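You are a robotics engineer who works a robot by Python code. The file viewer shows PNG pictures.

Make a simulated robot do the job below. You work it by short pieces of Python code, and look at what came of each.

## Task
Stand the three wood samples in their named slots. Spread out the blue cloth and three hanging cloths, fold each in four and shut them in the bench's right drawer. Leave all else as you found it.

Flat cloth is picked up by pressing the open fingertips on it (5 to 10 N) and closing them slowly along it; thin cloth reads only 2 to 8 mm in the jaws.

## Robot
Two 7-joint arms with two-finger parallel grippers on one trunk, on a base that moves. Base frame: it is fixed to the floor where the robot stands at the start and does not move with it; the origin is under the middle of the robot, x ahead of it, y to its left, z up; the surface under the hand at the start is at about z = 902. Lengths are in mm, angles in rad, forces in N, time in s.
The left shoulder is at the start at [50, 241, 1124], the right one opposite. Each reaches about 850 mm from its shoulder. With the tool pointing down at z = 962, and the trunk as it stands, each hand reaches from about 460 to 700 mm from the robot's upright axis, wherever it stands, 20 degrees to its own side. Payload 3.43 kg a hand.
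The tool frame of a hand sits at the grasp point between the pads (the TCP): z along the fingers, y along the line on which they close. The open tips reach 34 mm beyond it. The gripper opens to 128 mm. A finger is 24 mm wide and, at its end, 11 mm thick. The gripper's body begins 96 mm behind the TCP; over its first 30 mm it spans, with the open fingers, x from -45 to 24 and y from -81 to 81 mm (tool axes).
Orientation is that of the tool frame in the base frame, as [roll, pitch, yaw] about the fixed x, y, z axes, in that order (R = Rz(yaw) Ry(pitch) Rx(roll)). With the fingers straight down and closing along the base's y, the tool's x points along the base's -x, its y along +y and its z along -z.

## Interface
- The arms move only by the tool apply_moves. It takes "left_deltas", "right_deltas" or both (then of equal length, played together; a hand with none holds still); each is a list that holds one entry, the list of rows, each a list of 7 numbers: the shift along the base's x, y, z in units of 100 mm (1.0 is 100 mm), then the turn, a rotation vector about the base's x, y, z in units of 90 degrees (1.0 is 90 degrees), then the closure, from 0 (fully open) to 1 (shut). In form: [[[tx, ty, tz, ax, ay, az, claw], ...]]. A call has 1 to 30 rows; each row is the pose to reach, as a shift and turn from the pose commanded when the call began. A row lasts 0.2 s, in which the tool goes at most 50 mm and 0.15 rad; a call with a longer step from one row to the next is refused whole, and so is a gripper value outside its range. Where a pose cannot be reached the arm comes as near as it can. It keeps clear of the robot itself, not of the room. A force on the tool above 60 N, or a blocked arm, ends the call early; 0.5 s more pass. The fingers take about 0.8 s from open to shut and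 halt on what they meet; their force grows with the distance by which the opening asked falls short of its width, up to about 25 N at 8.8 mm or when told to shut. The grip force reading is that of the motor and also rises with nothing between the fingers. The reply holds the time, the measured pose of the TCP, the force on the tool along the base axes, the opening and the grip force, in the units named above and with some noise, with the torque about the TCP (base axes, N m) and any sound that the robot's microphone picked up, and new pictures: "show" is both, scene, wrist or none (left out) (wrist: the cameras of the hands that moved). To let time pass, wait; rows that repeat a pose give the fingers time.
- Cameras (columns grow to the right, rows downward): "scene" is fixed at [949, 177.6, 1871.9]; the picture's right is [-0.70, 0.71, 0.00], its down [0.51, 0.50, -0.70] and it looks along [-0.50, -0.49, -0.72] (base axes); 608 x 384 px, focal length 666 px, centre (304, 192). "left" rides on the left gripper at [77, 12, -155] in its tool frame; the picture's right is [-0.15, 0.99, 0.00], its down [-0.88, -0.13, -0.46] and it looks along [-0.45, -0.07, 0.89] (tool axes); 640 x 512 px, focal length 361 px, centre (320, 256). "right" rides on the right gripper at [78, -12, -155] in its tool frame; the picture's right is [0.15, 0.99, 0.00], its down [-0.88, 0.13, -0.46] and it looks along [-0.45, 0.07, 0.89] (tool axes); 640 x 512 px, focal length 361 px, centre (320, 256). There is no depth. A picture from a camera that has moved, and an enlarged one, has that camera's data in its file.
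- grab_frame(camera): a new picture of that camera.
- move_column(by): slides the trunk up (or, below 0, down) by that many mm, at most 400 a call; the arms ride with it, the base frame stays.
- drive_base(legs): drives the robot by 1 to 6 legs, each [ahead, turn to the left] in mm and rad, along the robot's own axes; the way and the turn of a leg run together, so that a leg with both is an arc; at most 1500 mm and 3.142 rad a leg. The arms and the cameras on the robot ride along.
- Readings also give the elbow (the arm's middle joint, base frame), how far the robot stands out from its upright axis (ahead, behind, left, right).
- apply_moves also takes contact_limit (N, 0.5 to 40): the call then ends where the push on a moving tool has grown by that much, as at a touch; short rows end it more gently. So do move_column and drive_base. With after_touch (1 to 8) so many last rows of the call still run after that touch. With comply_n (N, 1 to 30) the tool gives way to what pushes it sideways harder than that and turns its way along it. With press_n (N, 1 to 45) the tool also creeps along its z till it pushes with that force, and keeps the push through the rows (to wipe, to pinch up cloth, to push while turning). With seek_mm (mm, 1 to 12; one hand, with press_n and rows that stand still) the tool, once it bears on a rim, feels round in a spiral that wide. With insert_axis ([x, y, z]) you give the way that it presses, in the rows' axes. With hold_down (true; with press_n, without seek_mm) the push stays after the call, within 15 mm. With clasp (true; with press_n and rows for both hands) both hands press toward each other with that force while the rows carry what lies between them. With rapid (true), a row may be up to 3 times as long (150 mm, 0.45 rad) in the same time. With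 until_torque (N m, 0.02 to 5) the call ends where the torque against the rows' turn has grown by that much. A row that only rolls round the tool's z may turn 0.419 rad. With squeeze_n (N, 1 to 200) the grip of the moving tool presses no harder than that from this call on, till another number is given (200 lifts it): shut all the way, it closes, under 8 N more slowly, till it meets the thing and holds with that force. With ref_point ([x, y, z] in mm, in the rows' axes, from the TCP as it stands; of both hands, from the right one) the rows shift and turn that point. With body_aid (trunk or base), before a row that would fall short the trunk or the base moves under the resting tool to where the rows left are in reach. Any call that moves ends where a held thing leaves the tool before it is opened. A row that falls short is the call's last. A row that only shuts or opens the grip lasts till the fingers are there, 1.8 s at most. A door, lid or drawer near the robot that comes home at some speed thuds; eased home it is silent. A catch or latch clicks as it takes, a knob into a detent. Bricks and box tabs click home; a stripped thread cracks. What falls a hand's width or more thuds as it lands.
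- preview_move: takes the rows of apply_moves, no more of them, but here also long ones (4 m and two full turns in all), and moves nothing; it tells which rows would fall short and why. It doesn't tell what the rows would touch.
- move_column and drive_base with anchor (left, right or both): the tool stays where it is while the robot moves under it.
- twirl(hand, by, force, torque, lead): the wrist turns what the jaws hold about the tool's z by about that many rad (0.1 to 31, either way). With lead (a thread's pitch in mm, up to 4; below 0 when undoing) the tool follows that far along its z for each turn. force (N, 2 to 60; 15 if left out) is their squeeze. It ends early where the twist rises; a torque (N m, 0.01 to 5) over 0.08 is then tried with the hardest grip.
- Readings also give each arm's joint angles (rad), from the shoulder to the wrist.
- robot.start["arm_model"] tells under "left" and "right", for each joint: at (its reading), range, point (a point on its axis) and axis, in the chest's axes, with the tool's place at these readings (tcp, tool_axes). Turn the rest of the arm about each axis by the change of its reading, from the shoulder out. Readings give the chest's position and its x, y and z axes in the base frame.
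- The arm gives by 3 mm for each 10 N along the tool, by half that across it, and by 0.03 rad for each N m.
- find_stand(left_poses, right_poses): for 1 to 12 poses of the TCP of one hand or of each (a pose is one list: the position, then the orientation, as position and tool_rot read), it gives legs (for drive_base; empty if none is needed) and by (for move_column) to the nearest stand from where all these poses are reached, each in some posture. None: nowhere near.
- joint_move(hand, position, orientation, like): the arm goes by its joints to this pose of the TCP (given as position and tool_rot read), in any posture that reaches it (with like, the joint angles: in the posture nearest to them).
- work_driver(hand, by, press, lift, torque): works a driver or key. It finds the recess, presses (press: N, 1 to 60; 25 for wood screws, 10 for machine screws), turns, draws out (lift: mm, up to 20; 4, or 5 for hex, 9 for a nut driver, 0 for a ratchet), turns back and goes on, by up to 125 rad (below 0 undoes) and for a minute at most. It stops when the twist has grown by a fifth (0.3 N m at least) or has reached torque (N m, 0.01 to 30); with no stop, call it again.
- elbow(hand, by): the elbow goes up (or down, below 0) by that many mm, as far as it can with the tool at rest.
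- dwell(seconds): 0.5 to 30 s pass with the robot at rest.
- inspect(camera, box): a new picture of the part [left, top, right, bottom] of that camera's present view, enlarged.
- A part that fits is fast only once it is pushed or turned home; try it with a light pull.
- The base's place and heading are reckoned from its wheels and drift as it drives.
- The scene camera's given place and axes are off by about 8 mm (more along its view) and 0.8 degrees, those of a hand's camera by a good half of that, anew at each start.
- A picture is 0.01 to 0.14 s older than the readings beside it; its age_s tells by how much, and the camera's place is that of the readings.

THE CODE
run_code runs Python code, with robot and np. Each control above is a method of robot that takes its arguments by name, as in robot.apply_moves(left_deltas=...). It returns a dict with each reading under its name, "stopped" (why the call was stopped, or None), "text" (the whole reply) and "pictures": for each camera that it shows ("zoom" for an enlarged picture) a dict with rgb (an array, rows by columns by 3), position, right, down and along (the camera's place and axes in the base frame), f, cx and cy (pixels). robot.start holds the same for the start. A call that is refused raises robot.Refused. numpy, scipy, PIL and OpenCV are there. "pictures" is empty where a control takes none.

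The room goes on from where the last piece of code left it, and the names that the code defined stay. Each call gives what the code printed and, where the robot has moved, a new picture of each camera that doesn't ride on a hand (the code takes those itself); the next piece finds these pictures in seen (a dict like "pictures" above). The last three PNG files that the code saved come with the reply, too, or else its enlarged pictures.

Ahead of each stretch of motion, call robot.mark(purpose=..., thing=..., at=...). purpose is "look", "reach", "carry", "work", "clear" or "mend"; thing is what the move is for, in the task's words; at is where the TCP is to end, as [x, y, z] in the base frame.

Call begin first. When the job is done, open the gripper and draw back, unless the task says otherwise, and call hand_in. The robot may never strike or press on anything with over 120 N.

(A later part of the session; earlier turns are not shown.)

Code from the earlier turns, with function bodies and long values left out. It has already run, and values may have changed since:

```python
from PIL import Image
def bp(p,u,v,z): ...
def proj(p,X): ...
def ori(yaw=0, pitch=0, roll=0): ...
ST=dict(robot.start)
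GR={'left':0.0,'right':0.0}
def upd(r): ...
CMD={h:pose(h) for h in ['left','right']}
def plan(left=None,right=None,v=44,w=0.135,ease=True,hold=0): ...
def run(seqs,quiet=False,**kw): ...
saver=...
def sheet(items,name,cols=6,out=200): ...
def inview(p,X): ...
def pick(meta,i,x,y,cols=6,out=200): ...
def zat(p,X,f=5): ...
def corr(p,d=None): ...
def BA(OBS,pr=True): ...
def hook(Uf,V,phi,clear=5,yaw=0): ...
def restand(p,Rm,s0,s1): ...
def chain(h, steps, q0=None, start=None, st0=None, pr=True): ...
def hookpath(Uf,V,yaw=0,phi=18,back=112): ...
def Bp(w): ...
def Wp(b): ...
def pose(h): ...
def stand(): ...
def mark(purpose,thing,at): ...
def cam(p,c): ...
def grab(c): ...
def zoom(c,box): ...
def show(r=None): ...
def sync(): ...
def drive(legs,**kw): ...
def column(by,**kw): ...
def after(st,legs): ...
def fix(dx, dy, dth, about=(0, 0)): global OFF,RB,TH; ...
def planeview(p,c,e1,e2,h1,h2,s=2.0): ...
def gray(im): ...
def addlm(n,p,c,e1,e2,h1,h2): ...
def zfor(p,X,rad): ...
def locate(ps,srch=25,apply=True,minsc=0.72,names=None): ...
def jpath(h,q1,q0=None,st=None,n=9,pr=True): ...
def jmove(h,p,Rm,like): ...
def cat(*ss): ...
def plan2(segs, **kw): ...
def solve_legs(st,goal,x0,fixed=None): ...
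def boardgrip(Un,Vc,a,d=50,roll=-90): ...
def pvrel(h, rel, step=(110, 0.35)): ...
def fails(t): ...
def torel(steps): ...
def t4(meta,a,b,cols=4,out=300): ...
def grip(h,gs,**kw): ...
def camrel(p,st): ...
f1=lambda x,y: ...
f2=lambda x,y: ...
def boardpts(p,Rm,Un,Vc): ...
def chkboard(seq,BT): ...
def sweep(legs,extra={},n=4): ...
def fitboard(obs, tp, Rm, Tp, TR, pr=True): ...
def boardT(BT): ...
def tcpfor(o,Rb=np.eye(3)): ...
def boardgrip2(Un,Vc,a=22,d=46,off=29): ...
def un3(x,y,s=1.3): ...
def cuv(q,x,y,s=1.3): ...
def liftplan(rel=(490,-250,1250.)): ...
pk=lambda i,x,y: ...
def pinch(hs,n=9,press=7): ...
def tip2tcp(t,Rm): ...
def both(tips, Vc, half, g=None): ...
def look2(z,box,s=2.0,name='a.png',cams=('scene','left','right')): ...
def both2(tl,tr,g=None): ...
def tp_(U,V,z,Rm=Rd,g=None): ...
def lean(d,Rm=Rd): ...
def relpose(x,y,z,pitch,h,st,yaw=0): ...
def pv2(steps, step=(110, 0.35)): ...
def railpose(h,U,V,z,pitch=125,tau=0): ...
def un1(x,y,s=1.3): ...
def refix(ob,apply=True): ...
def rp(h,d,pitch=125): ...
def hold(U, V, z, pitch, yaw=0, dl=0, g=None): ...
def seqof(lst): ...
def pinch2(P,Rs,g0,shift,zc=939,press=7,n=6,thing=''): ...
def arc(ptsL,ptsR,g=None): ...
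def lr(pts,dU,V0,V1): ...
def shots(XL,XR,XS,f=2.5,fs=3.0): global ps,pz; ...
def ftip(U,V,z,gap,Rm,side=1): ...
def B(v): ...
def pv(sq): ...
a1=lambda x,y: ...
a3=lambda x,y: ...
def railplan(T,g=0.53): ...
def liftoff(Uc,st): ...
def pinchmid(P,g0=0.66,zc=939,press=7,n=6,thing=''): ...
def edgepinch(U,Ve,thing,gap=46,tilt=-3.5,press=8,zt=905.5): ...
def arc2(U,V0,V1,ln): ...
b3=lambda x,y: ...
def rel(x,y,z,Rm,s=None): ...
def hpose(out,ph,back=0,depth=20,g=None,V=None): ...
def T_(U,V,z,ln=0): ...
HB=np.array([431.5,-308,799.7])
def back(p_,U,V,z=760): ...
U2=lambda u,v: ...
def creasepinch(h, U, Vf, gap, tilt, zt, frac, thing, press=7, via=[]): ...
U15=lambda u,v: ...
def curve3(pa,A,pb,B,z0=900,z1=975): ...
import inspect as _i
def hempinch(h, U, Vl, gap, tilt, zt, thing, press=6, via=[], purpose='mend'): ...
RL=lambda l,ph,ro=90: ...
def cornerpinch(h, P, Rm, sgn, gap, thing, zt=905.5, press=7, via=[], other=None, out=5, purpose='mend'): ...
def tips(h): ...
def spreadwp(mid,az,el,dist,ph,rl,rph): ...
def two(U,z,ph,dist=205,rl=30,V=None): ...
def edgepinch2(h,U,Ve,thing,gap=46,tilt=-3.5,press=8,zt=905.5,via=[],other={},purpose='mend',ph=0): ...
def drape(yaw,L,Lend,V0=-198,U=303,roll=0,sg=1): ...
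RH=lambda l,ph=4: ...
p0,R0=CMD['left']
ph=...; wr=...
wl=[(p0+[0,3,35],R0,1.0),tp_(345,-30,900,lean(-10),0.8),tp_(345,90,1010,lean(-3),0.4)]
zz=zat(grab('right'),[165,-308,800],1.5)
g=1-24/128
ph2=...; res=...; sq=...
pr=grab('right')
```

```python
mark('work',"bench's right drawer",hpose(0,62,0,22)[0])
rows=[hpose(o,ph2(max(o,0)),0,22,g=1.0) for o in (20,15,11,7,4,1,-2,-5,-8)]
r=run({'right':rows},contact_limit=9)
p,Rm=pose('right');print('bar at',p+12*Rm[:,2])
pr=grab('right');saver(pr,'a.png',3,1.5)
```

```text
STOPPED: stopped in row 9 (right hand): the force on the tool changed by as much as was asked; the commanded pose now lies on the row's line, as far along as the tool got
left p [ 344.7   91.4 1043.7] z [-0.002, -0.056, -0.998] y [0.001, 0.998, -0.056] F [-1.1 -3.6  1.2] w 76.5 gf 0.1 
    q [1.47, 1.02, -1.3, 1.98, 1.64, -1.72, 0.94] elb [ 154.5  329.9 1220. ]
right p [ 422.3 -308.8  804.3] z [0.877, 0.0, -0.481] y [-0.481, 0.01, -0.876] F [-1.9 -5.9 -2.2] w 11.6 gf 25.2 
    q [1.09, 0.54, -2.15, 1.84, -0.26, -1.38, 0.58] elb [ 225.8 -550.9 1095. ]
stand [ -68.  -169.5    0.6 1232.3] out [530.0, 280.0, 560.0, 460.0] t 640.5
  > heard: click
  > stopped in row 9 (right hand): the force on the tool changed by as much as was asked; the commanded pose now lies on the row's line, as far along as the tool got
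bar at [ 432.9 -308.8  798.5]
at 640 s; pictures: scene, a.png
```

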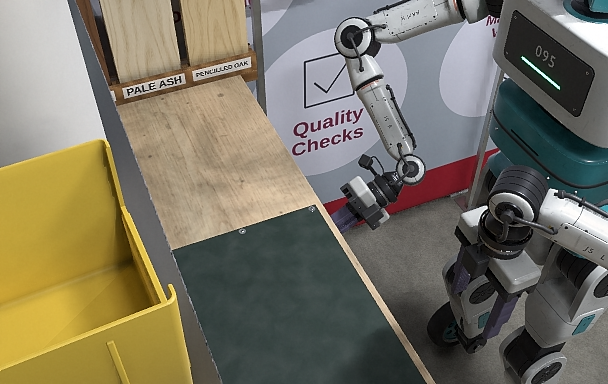

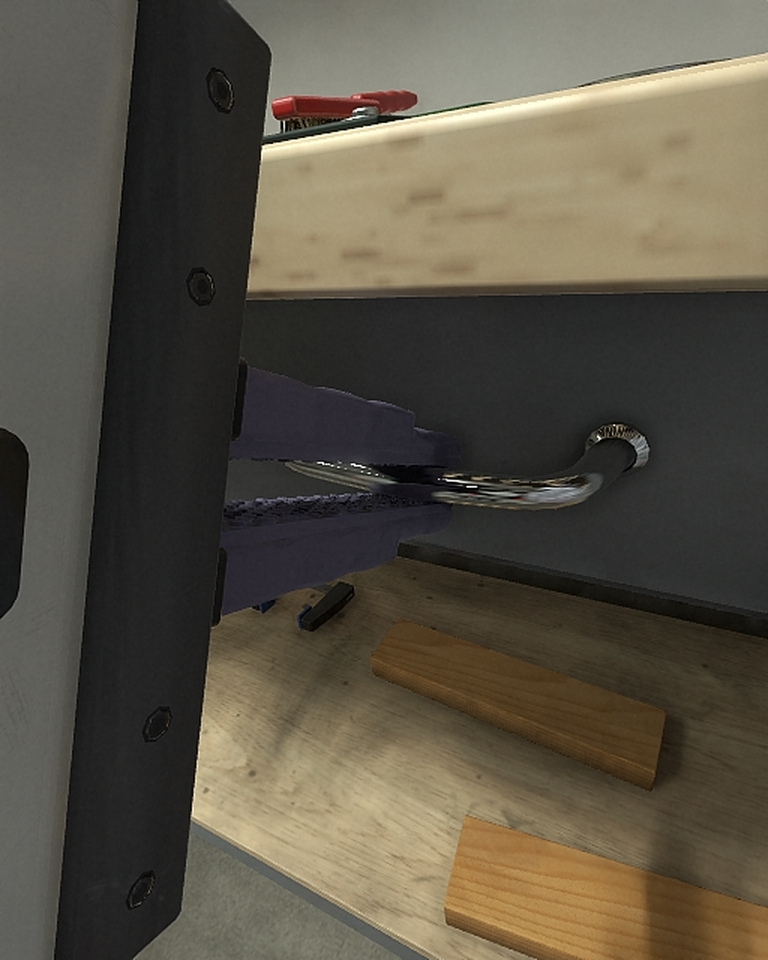

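```python
sync();p0,R0=CMD['right'];g=1-36/128
s1={'right':[(p0,R0,g),(p0,R0,g)]}
GR['right']=g
s2=plan(right=[(p0-55*R0[:,2],R0,g),([325,-320,900],ori(0,48,-90),0.45),([320,-340,1030],ori(0,30,-90),0.2)],v=36,w=0.13)
GR['right']=1.0
sq=cat(s1,s2);res=pv(sq);print(res)
if 'every' in res[1]:
    mark('clear',"bench's right drawer",s2['right'][-1][0]);r=run(sq)
pr=grab('right');pl=grab('left');ps=grab('scene')
Image.fromarray(np.vstack([robot.start['pictures']['scene']['rgb'],ps['rgb']])).resize((1216,1536),Image.LANCZOS).save('a.png')
saver(pr,'b.png',3,1.5);saver(pl,'c.png',2,1.5)
```

```text
(11, ['right 8, 9, 10, 11 | row 8: joint 4 at its end (1 is at the shoulder)'])
at 640 s; pictures: scene, a.png, b.png, c.png
```

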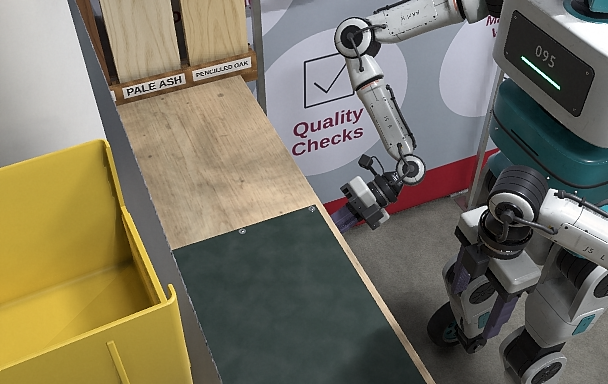

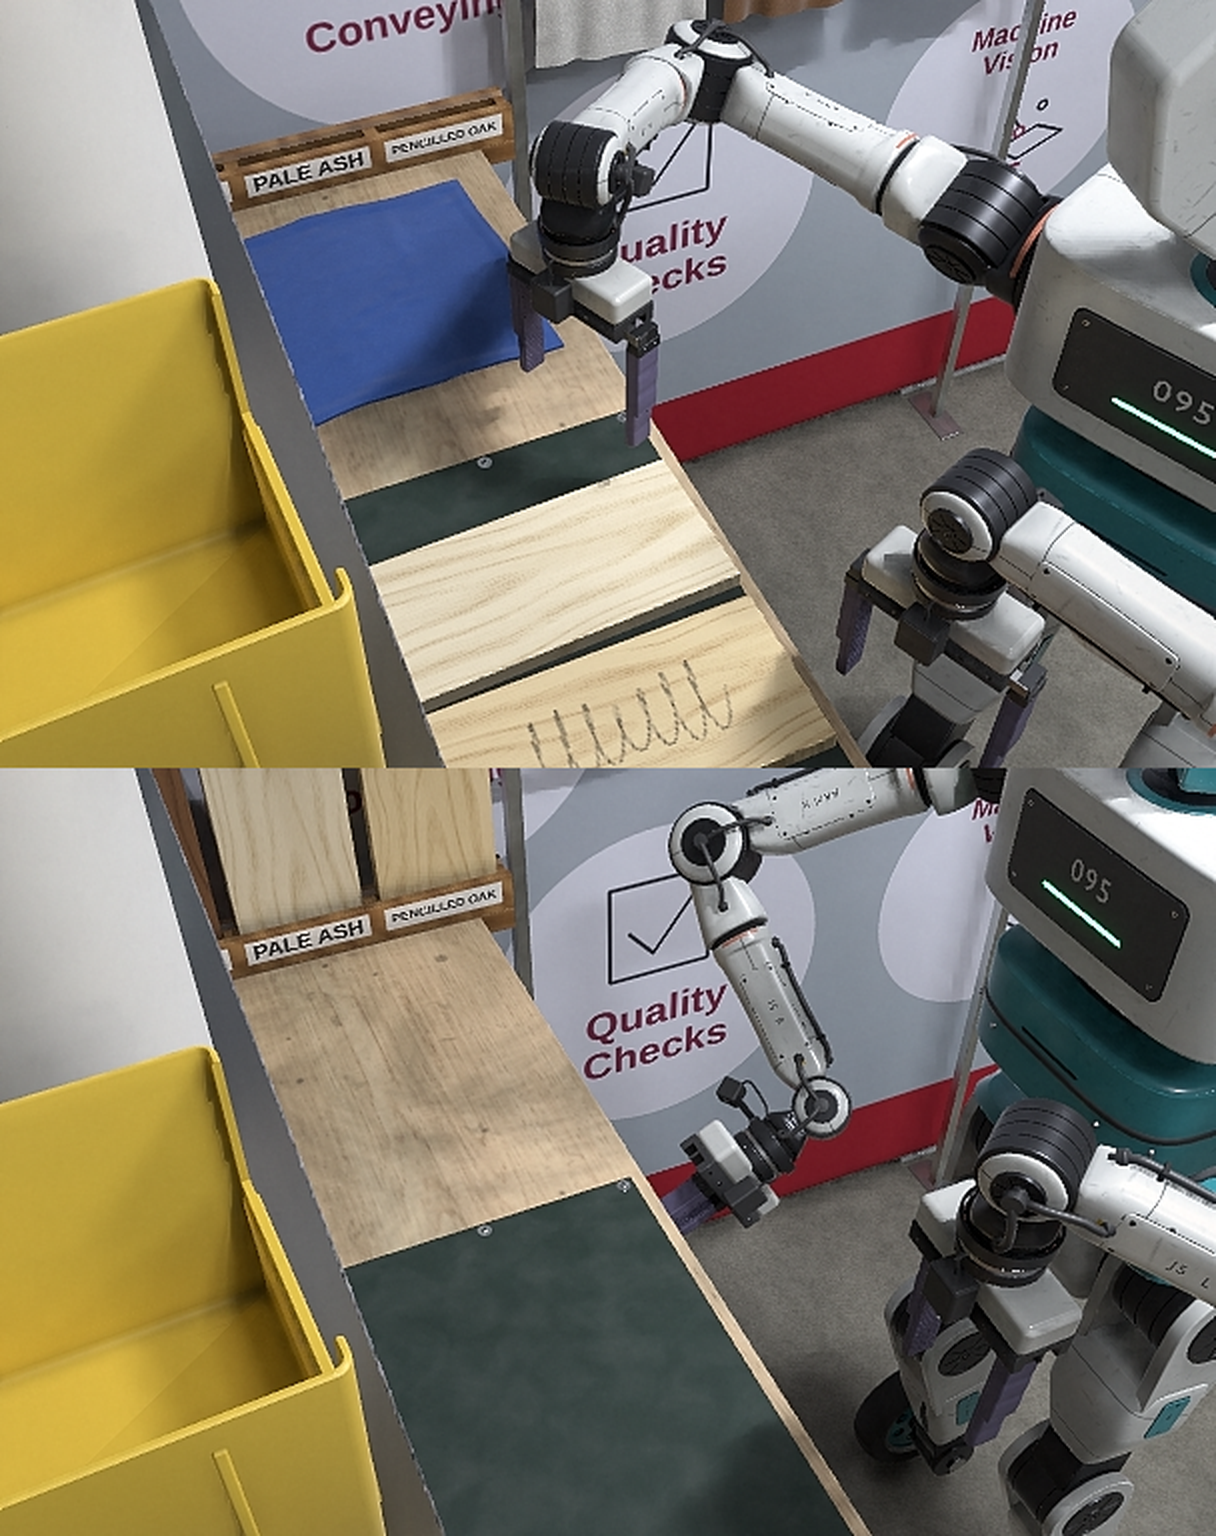

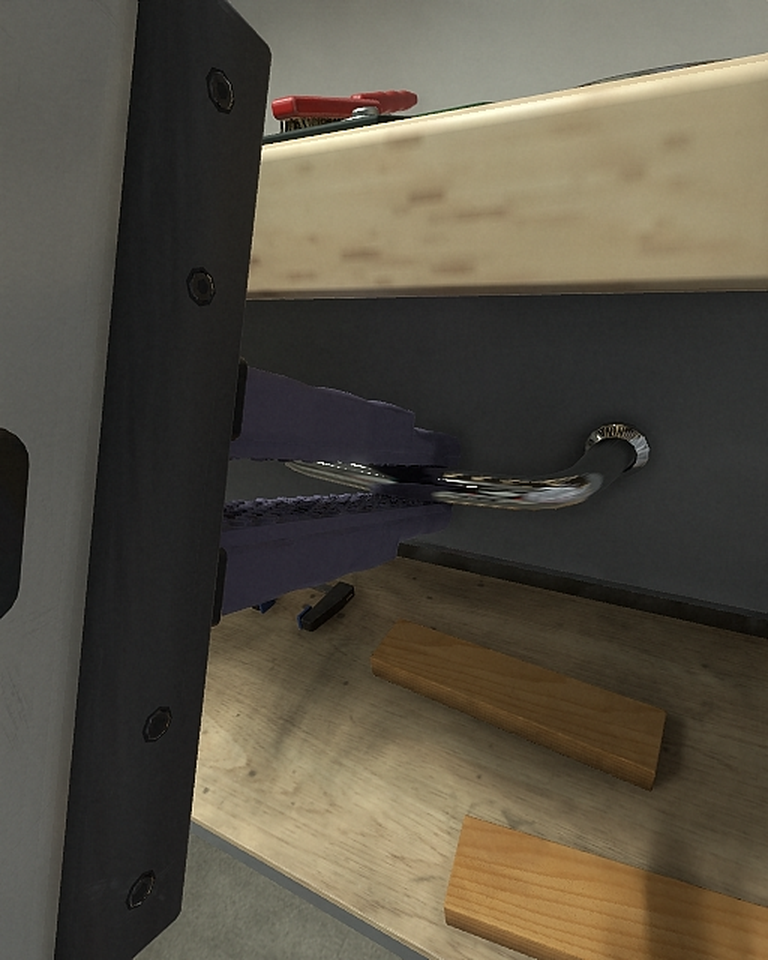

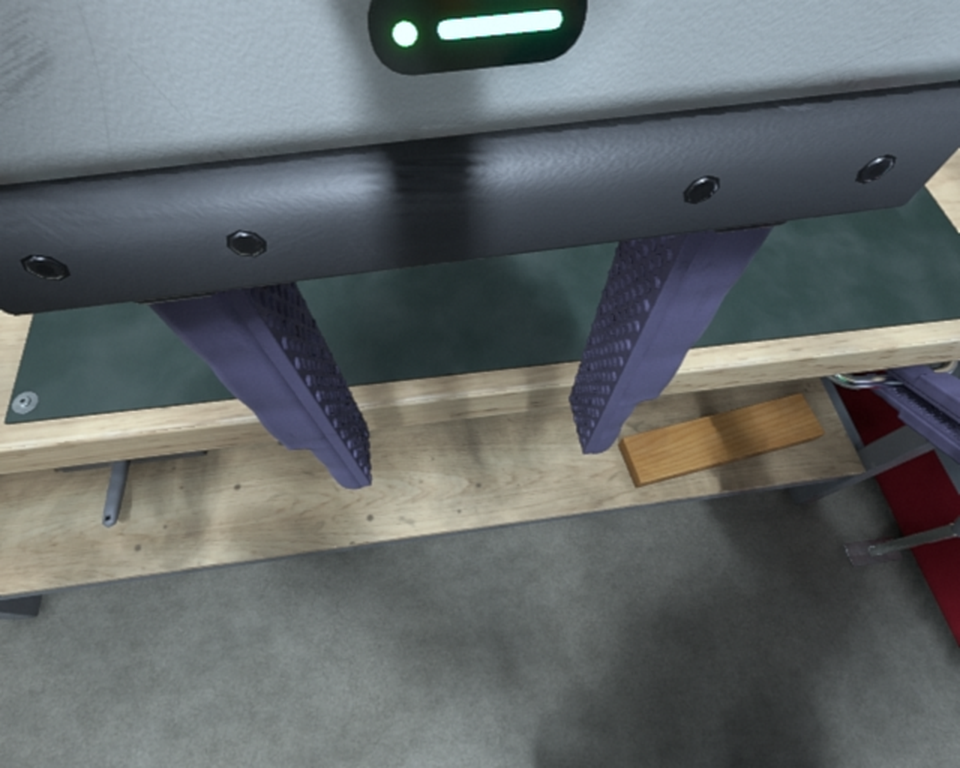

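```python
sync();p0,R0=CMD['right'];g=1-36/128
s1={'right':[(p0,R0,g),(p0,R0,g)]}
GR['right']=g
s2=plan(right=[(p0-55*R0[:,2],R0,g),([335,-312,890],ori(0,42,-90),0.5),([335,-318,990],ori(0,18,-90),0.25)],v=36,w=0.13)
GR['right']=1.0
sq=cat(s1,s2);res=pv(sq);print(res)
if 'every' in res[1]:
    mark('clear',"bench's right drawer",s2['right'][-1][0]);r=run(sq)
    pr=grab('right');pl=grab('left');ps=grab('scene')
    saver(zat(ps,[540,-800,980],2.5),'a.png',0,1.6);saver(pr,'b.png',3,1.5);saver(pl,'c.png',2,1.5)
    print(bp(pr,*proj(pr,HB),799.7),(np.round(proj(pr,HB))))
```

```text
(11, 'every row is in reach')
left p [ 344.6   91.5 1043.7] z [-0.002, -0.056, -0.998] y [0.001, 0.998, -0.056] F [ 0.2 -2.5  1.1] w 76.5 gf 0.1 
    q [1.47, 1.02, -1.3, 1.98, 1.64, -1.72, 0.94] elb [ 154.5  329.9 1220. ]
right p [ 335.1 -316.9  992.1] z [0.323, 0.008, -0.946] y [-0.946, -0.007, -0.323] F [-0.1 -2.4 -2.9] w 95.5 gf 0.0 
    q [1.62, 0.8, -1.69, 2.29, 1.21, -1.46, -0.05] elb [ 218.3 -615.4 1241. ]
stand [ -68.1 -169.6    0.6 1232.3] out [470.0, 280.0, 560.0, 510.0] t 643.7
[ 431.5 -308.   799.7] [290. 163.]
at 644 s; pictures: scene, a.png, b.png, c.png
```

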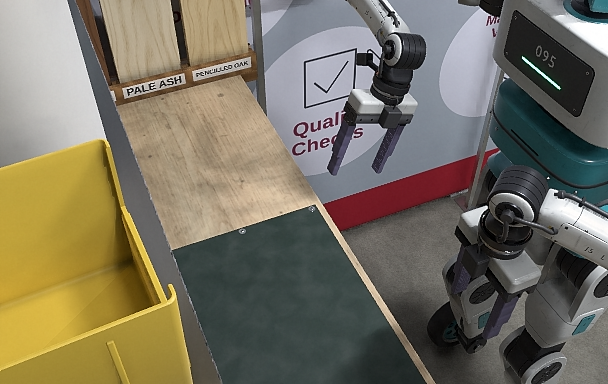

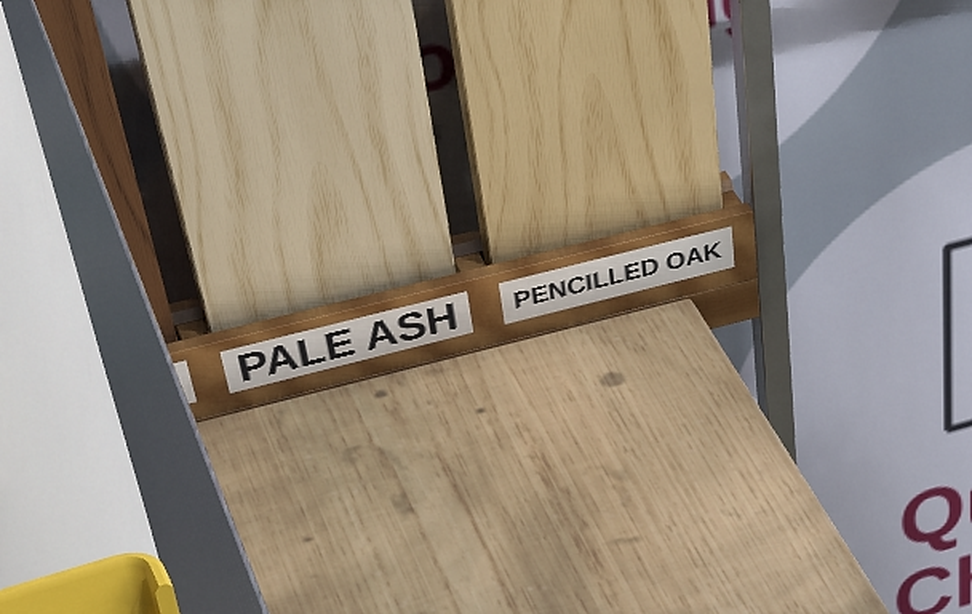

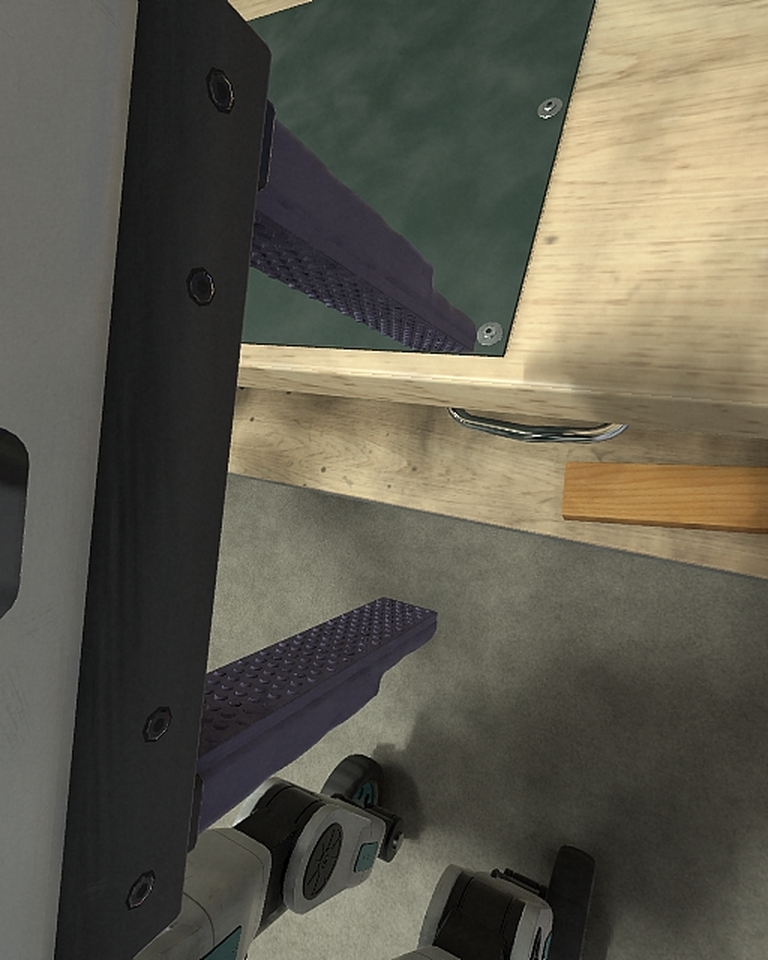

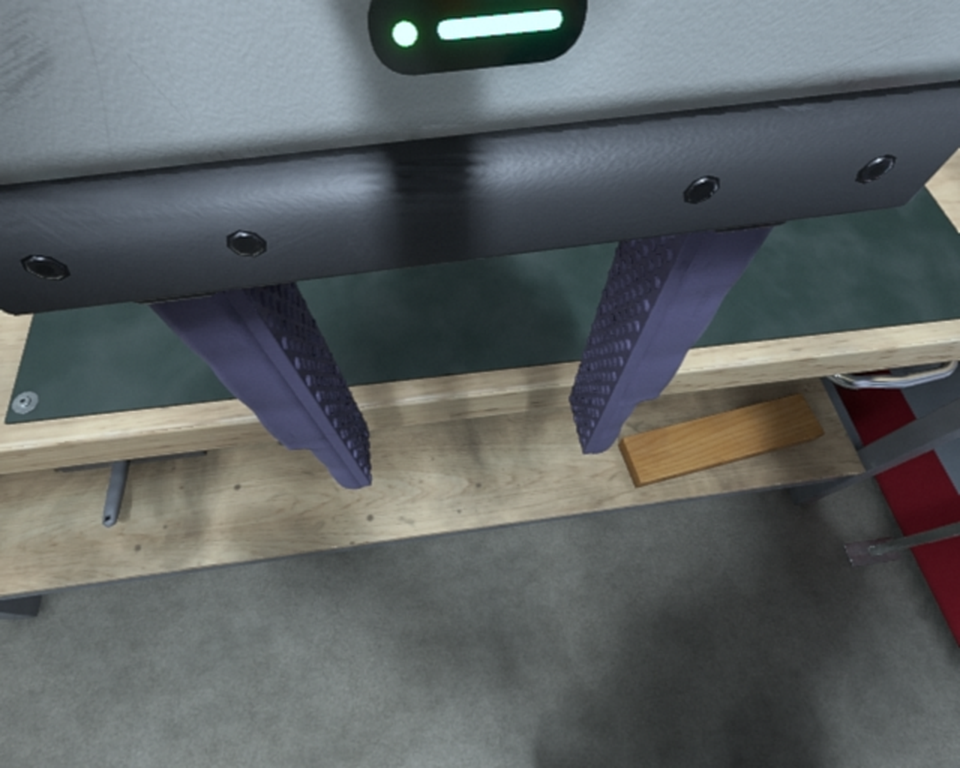

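Request:
hand_in()

```text
Handed in.
```

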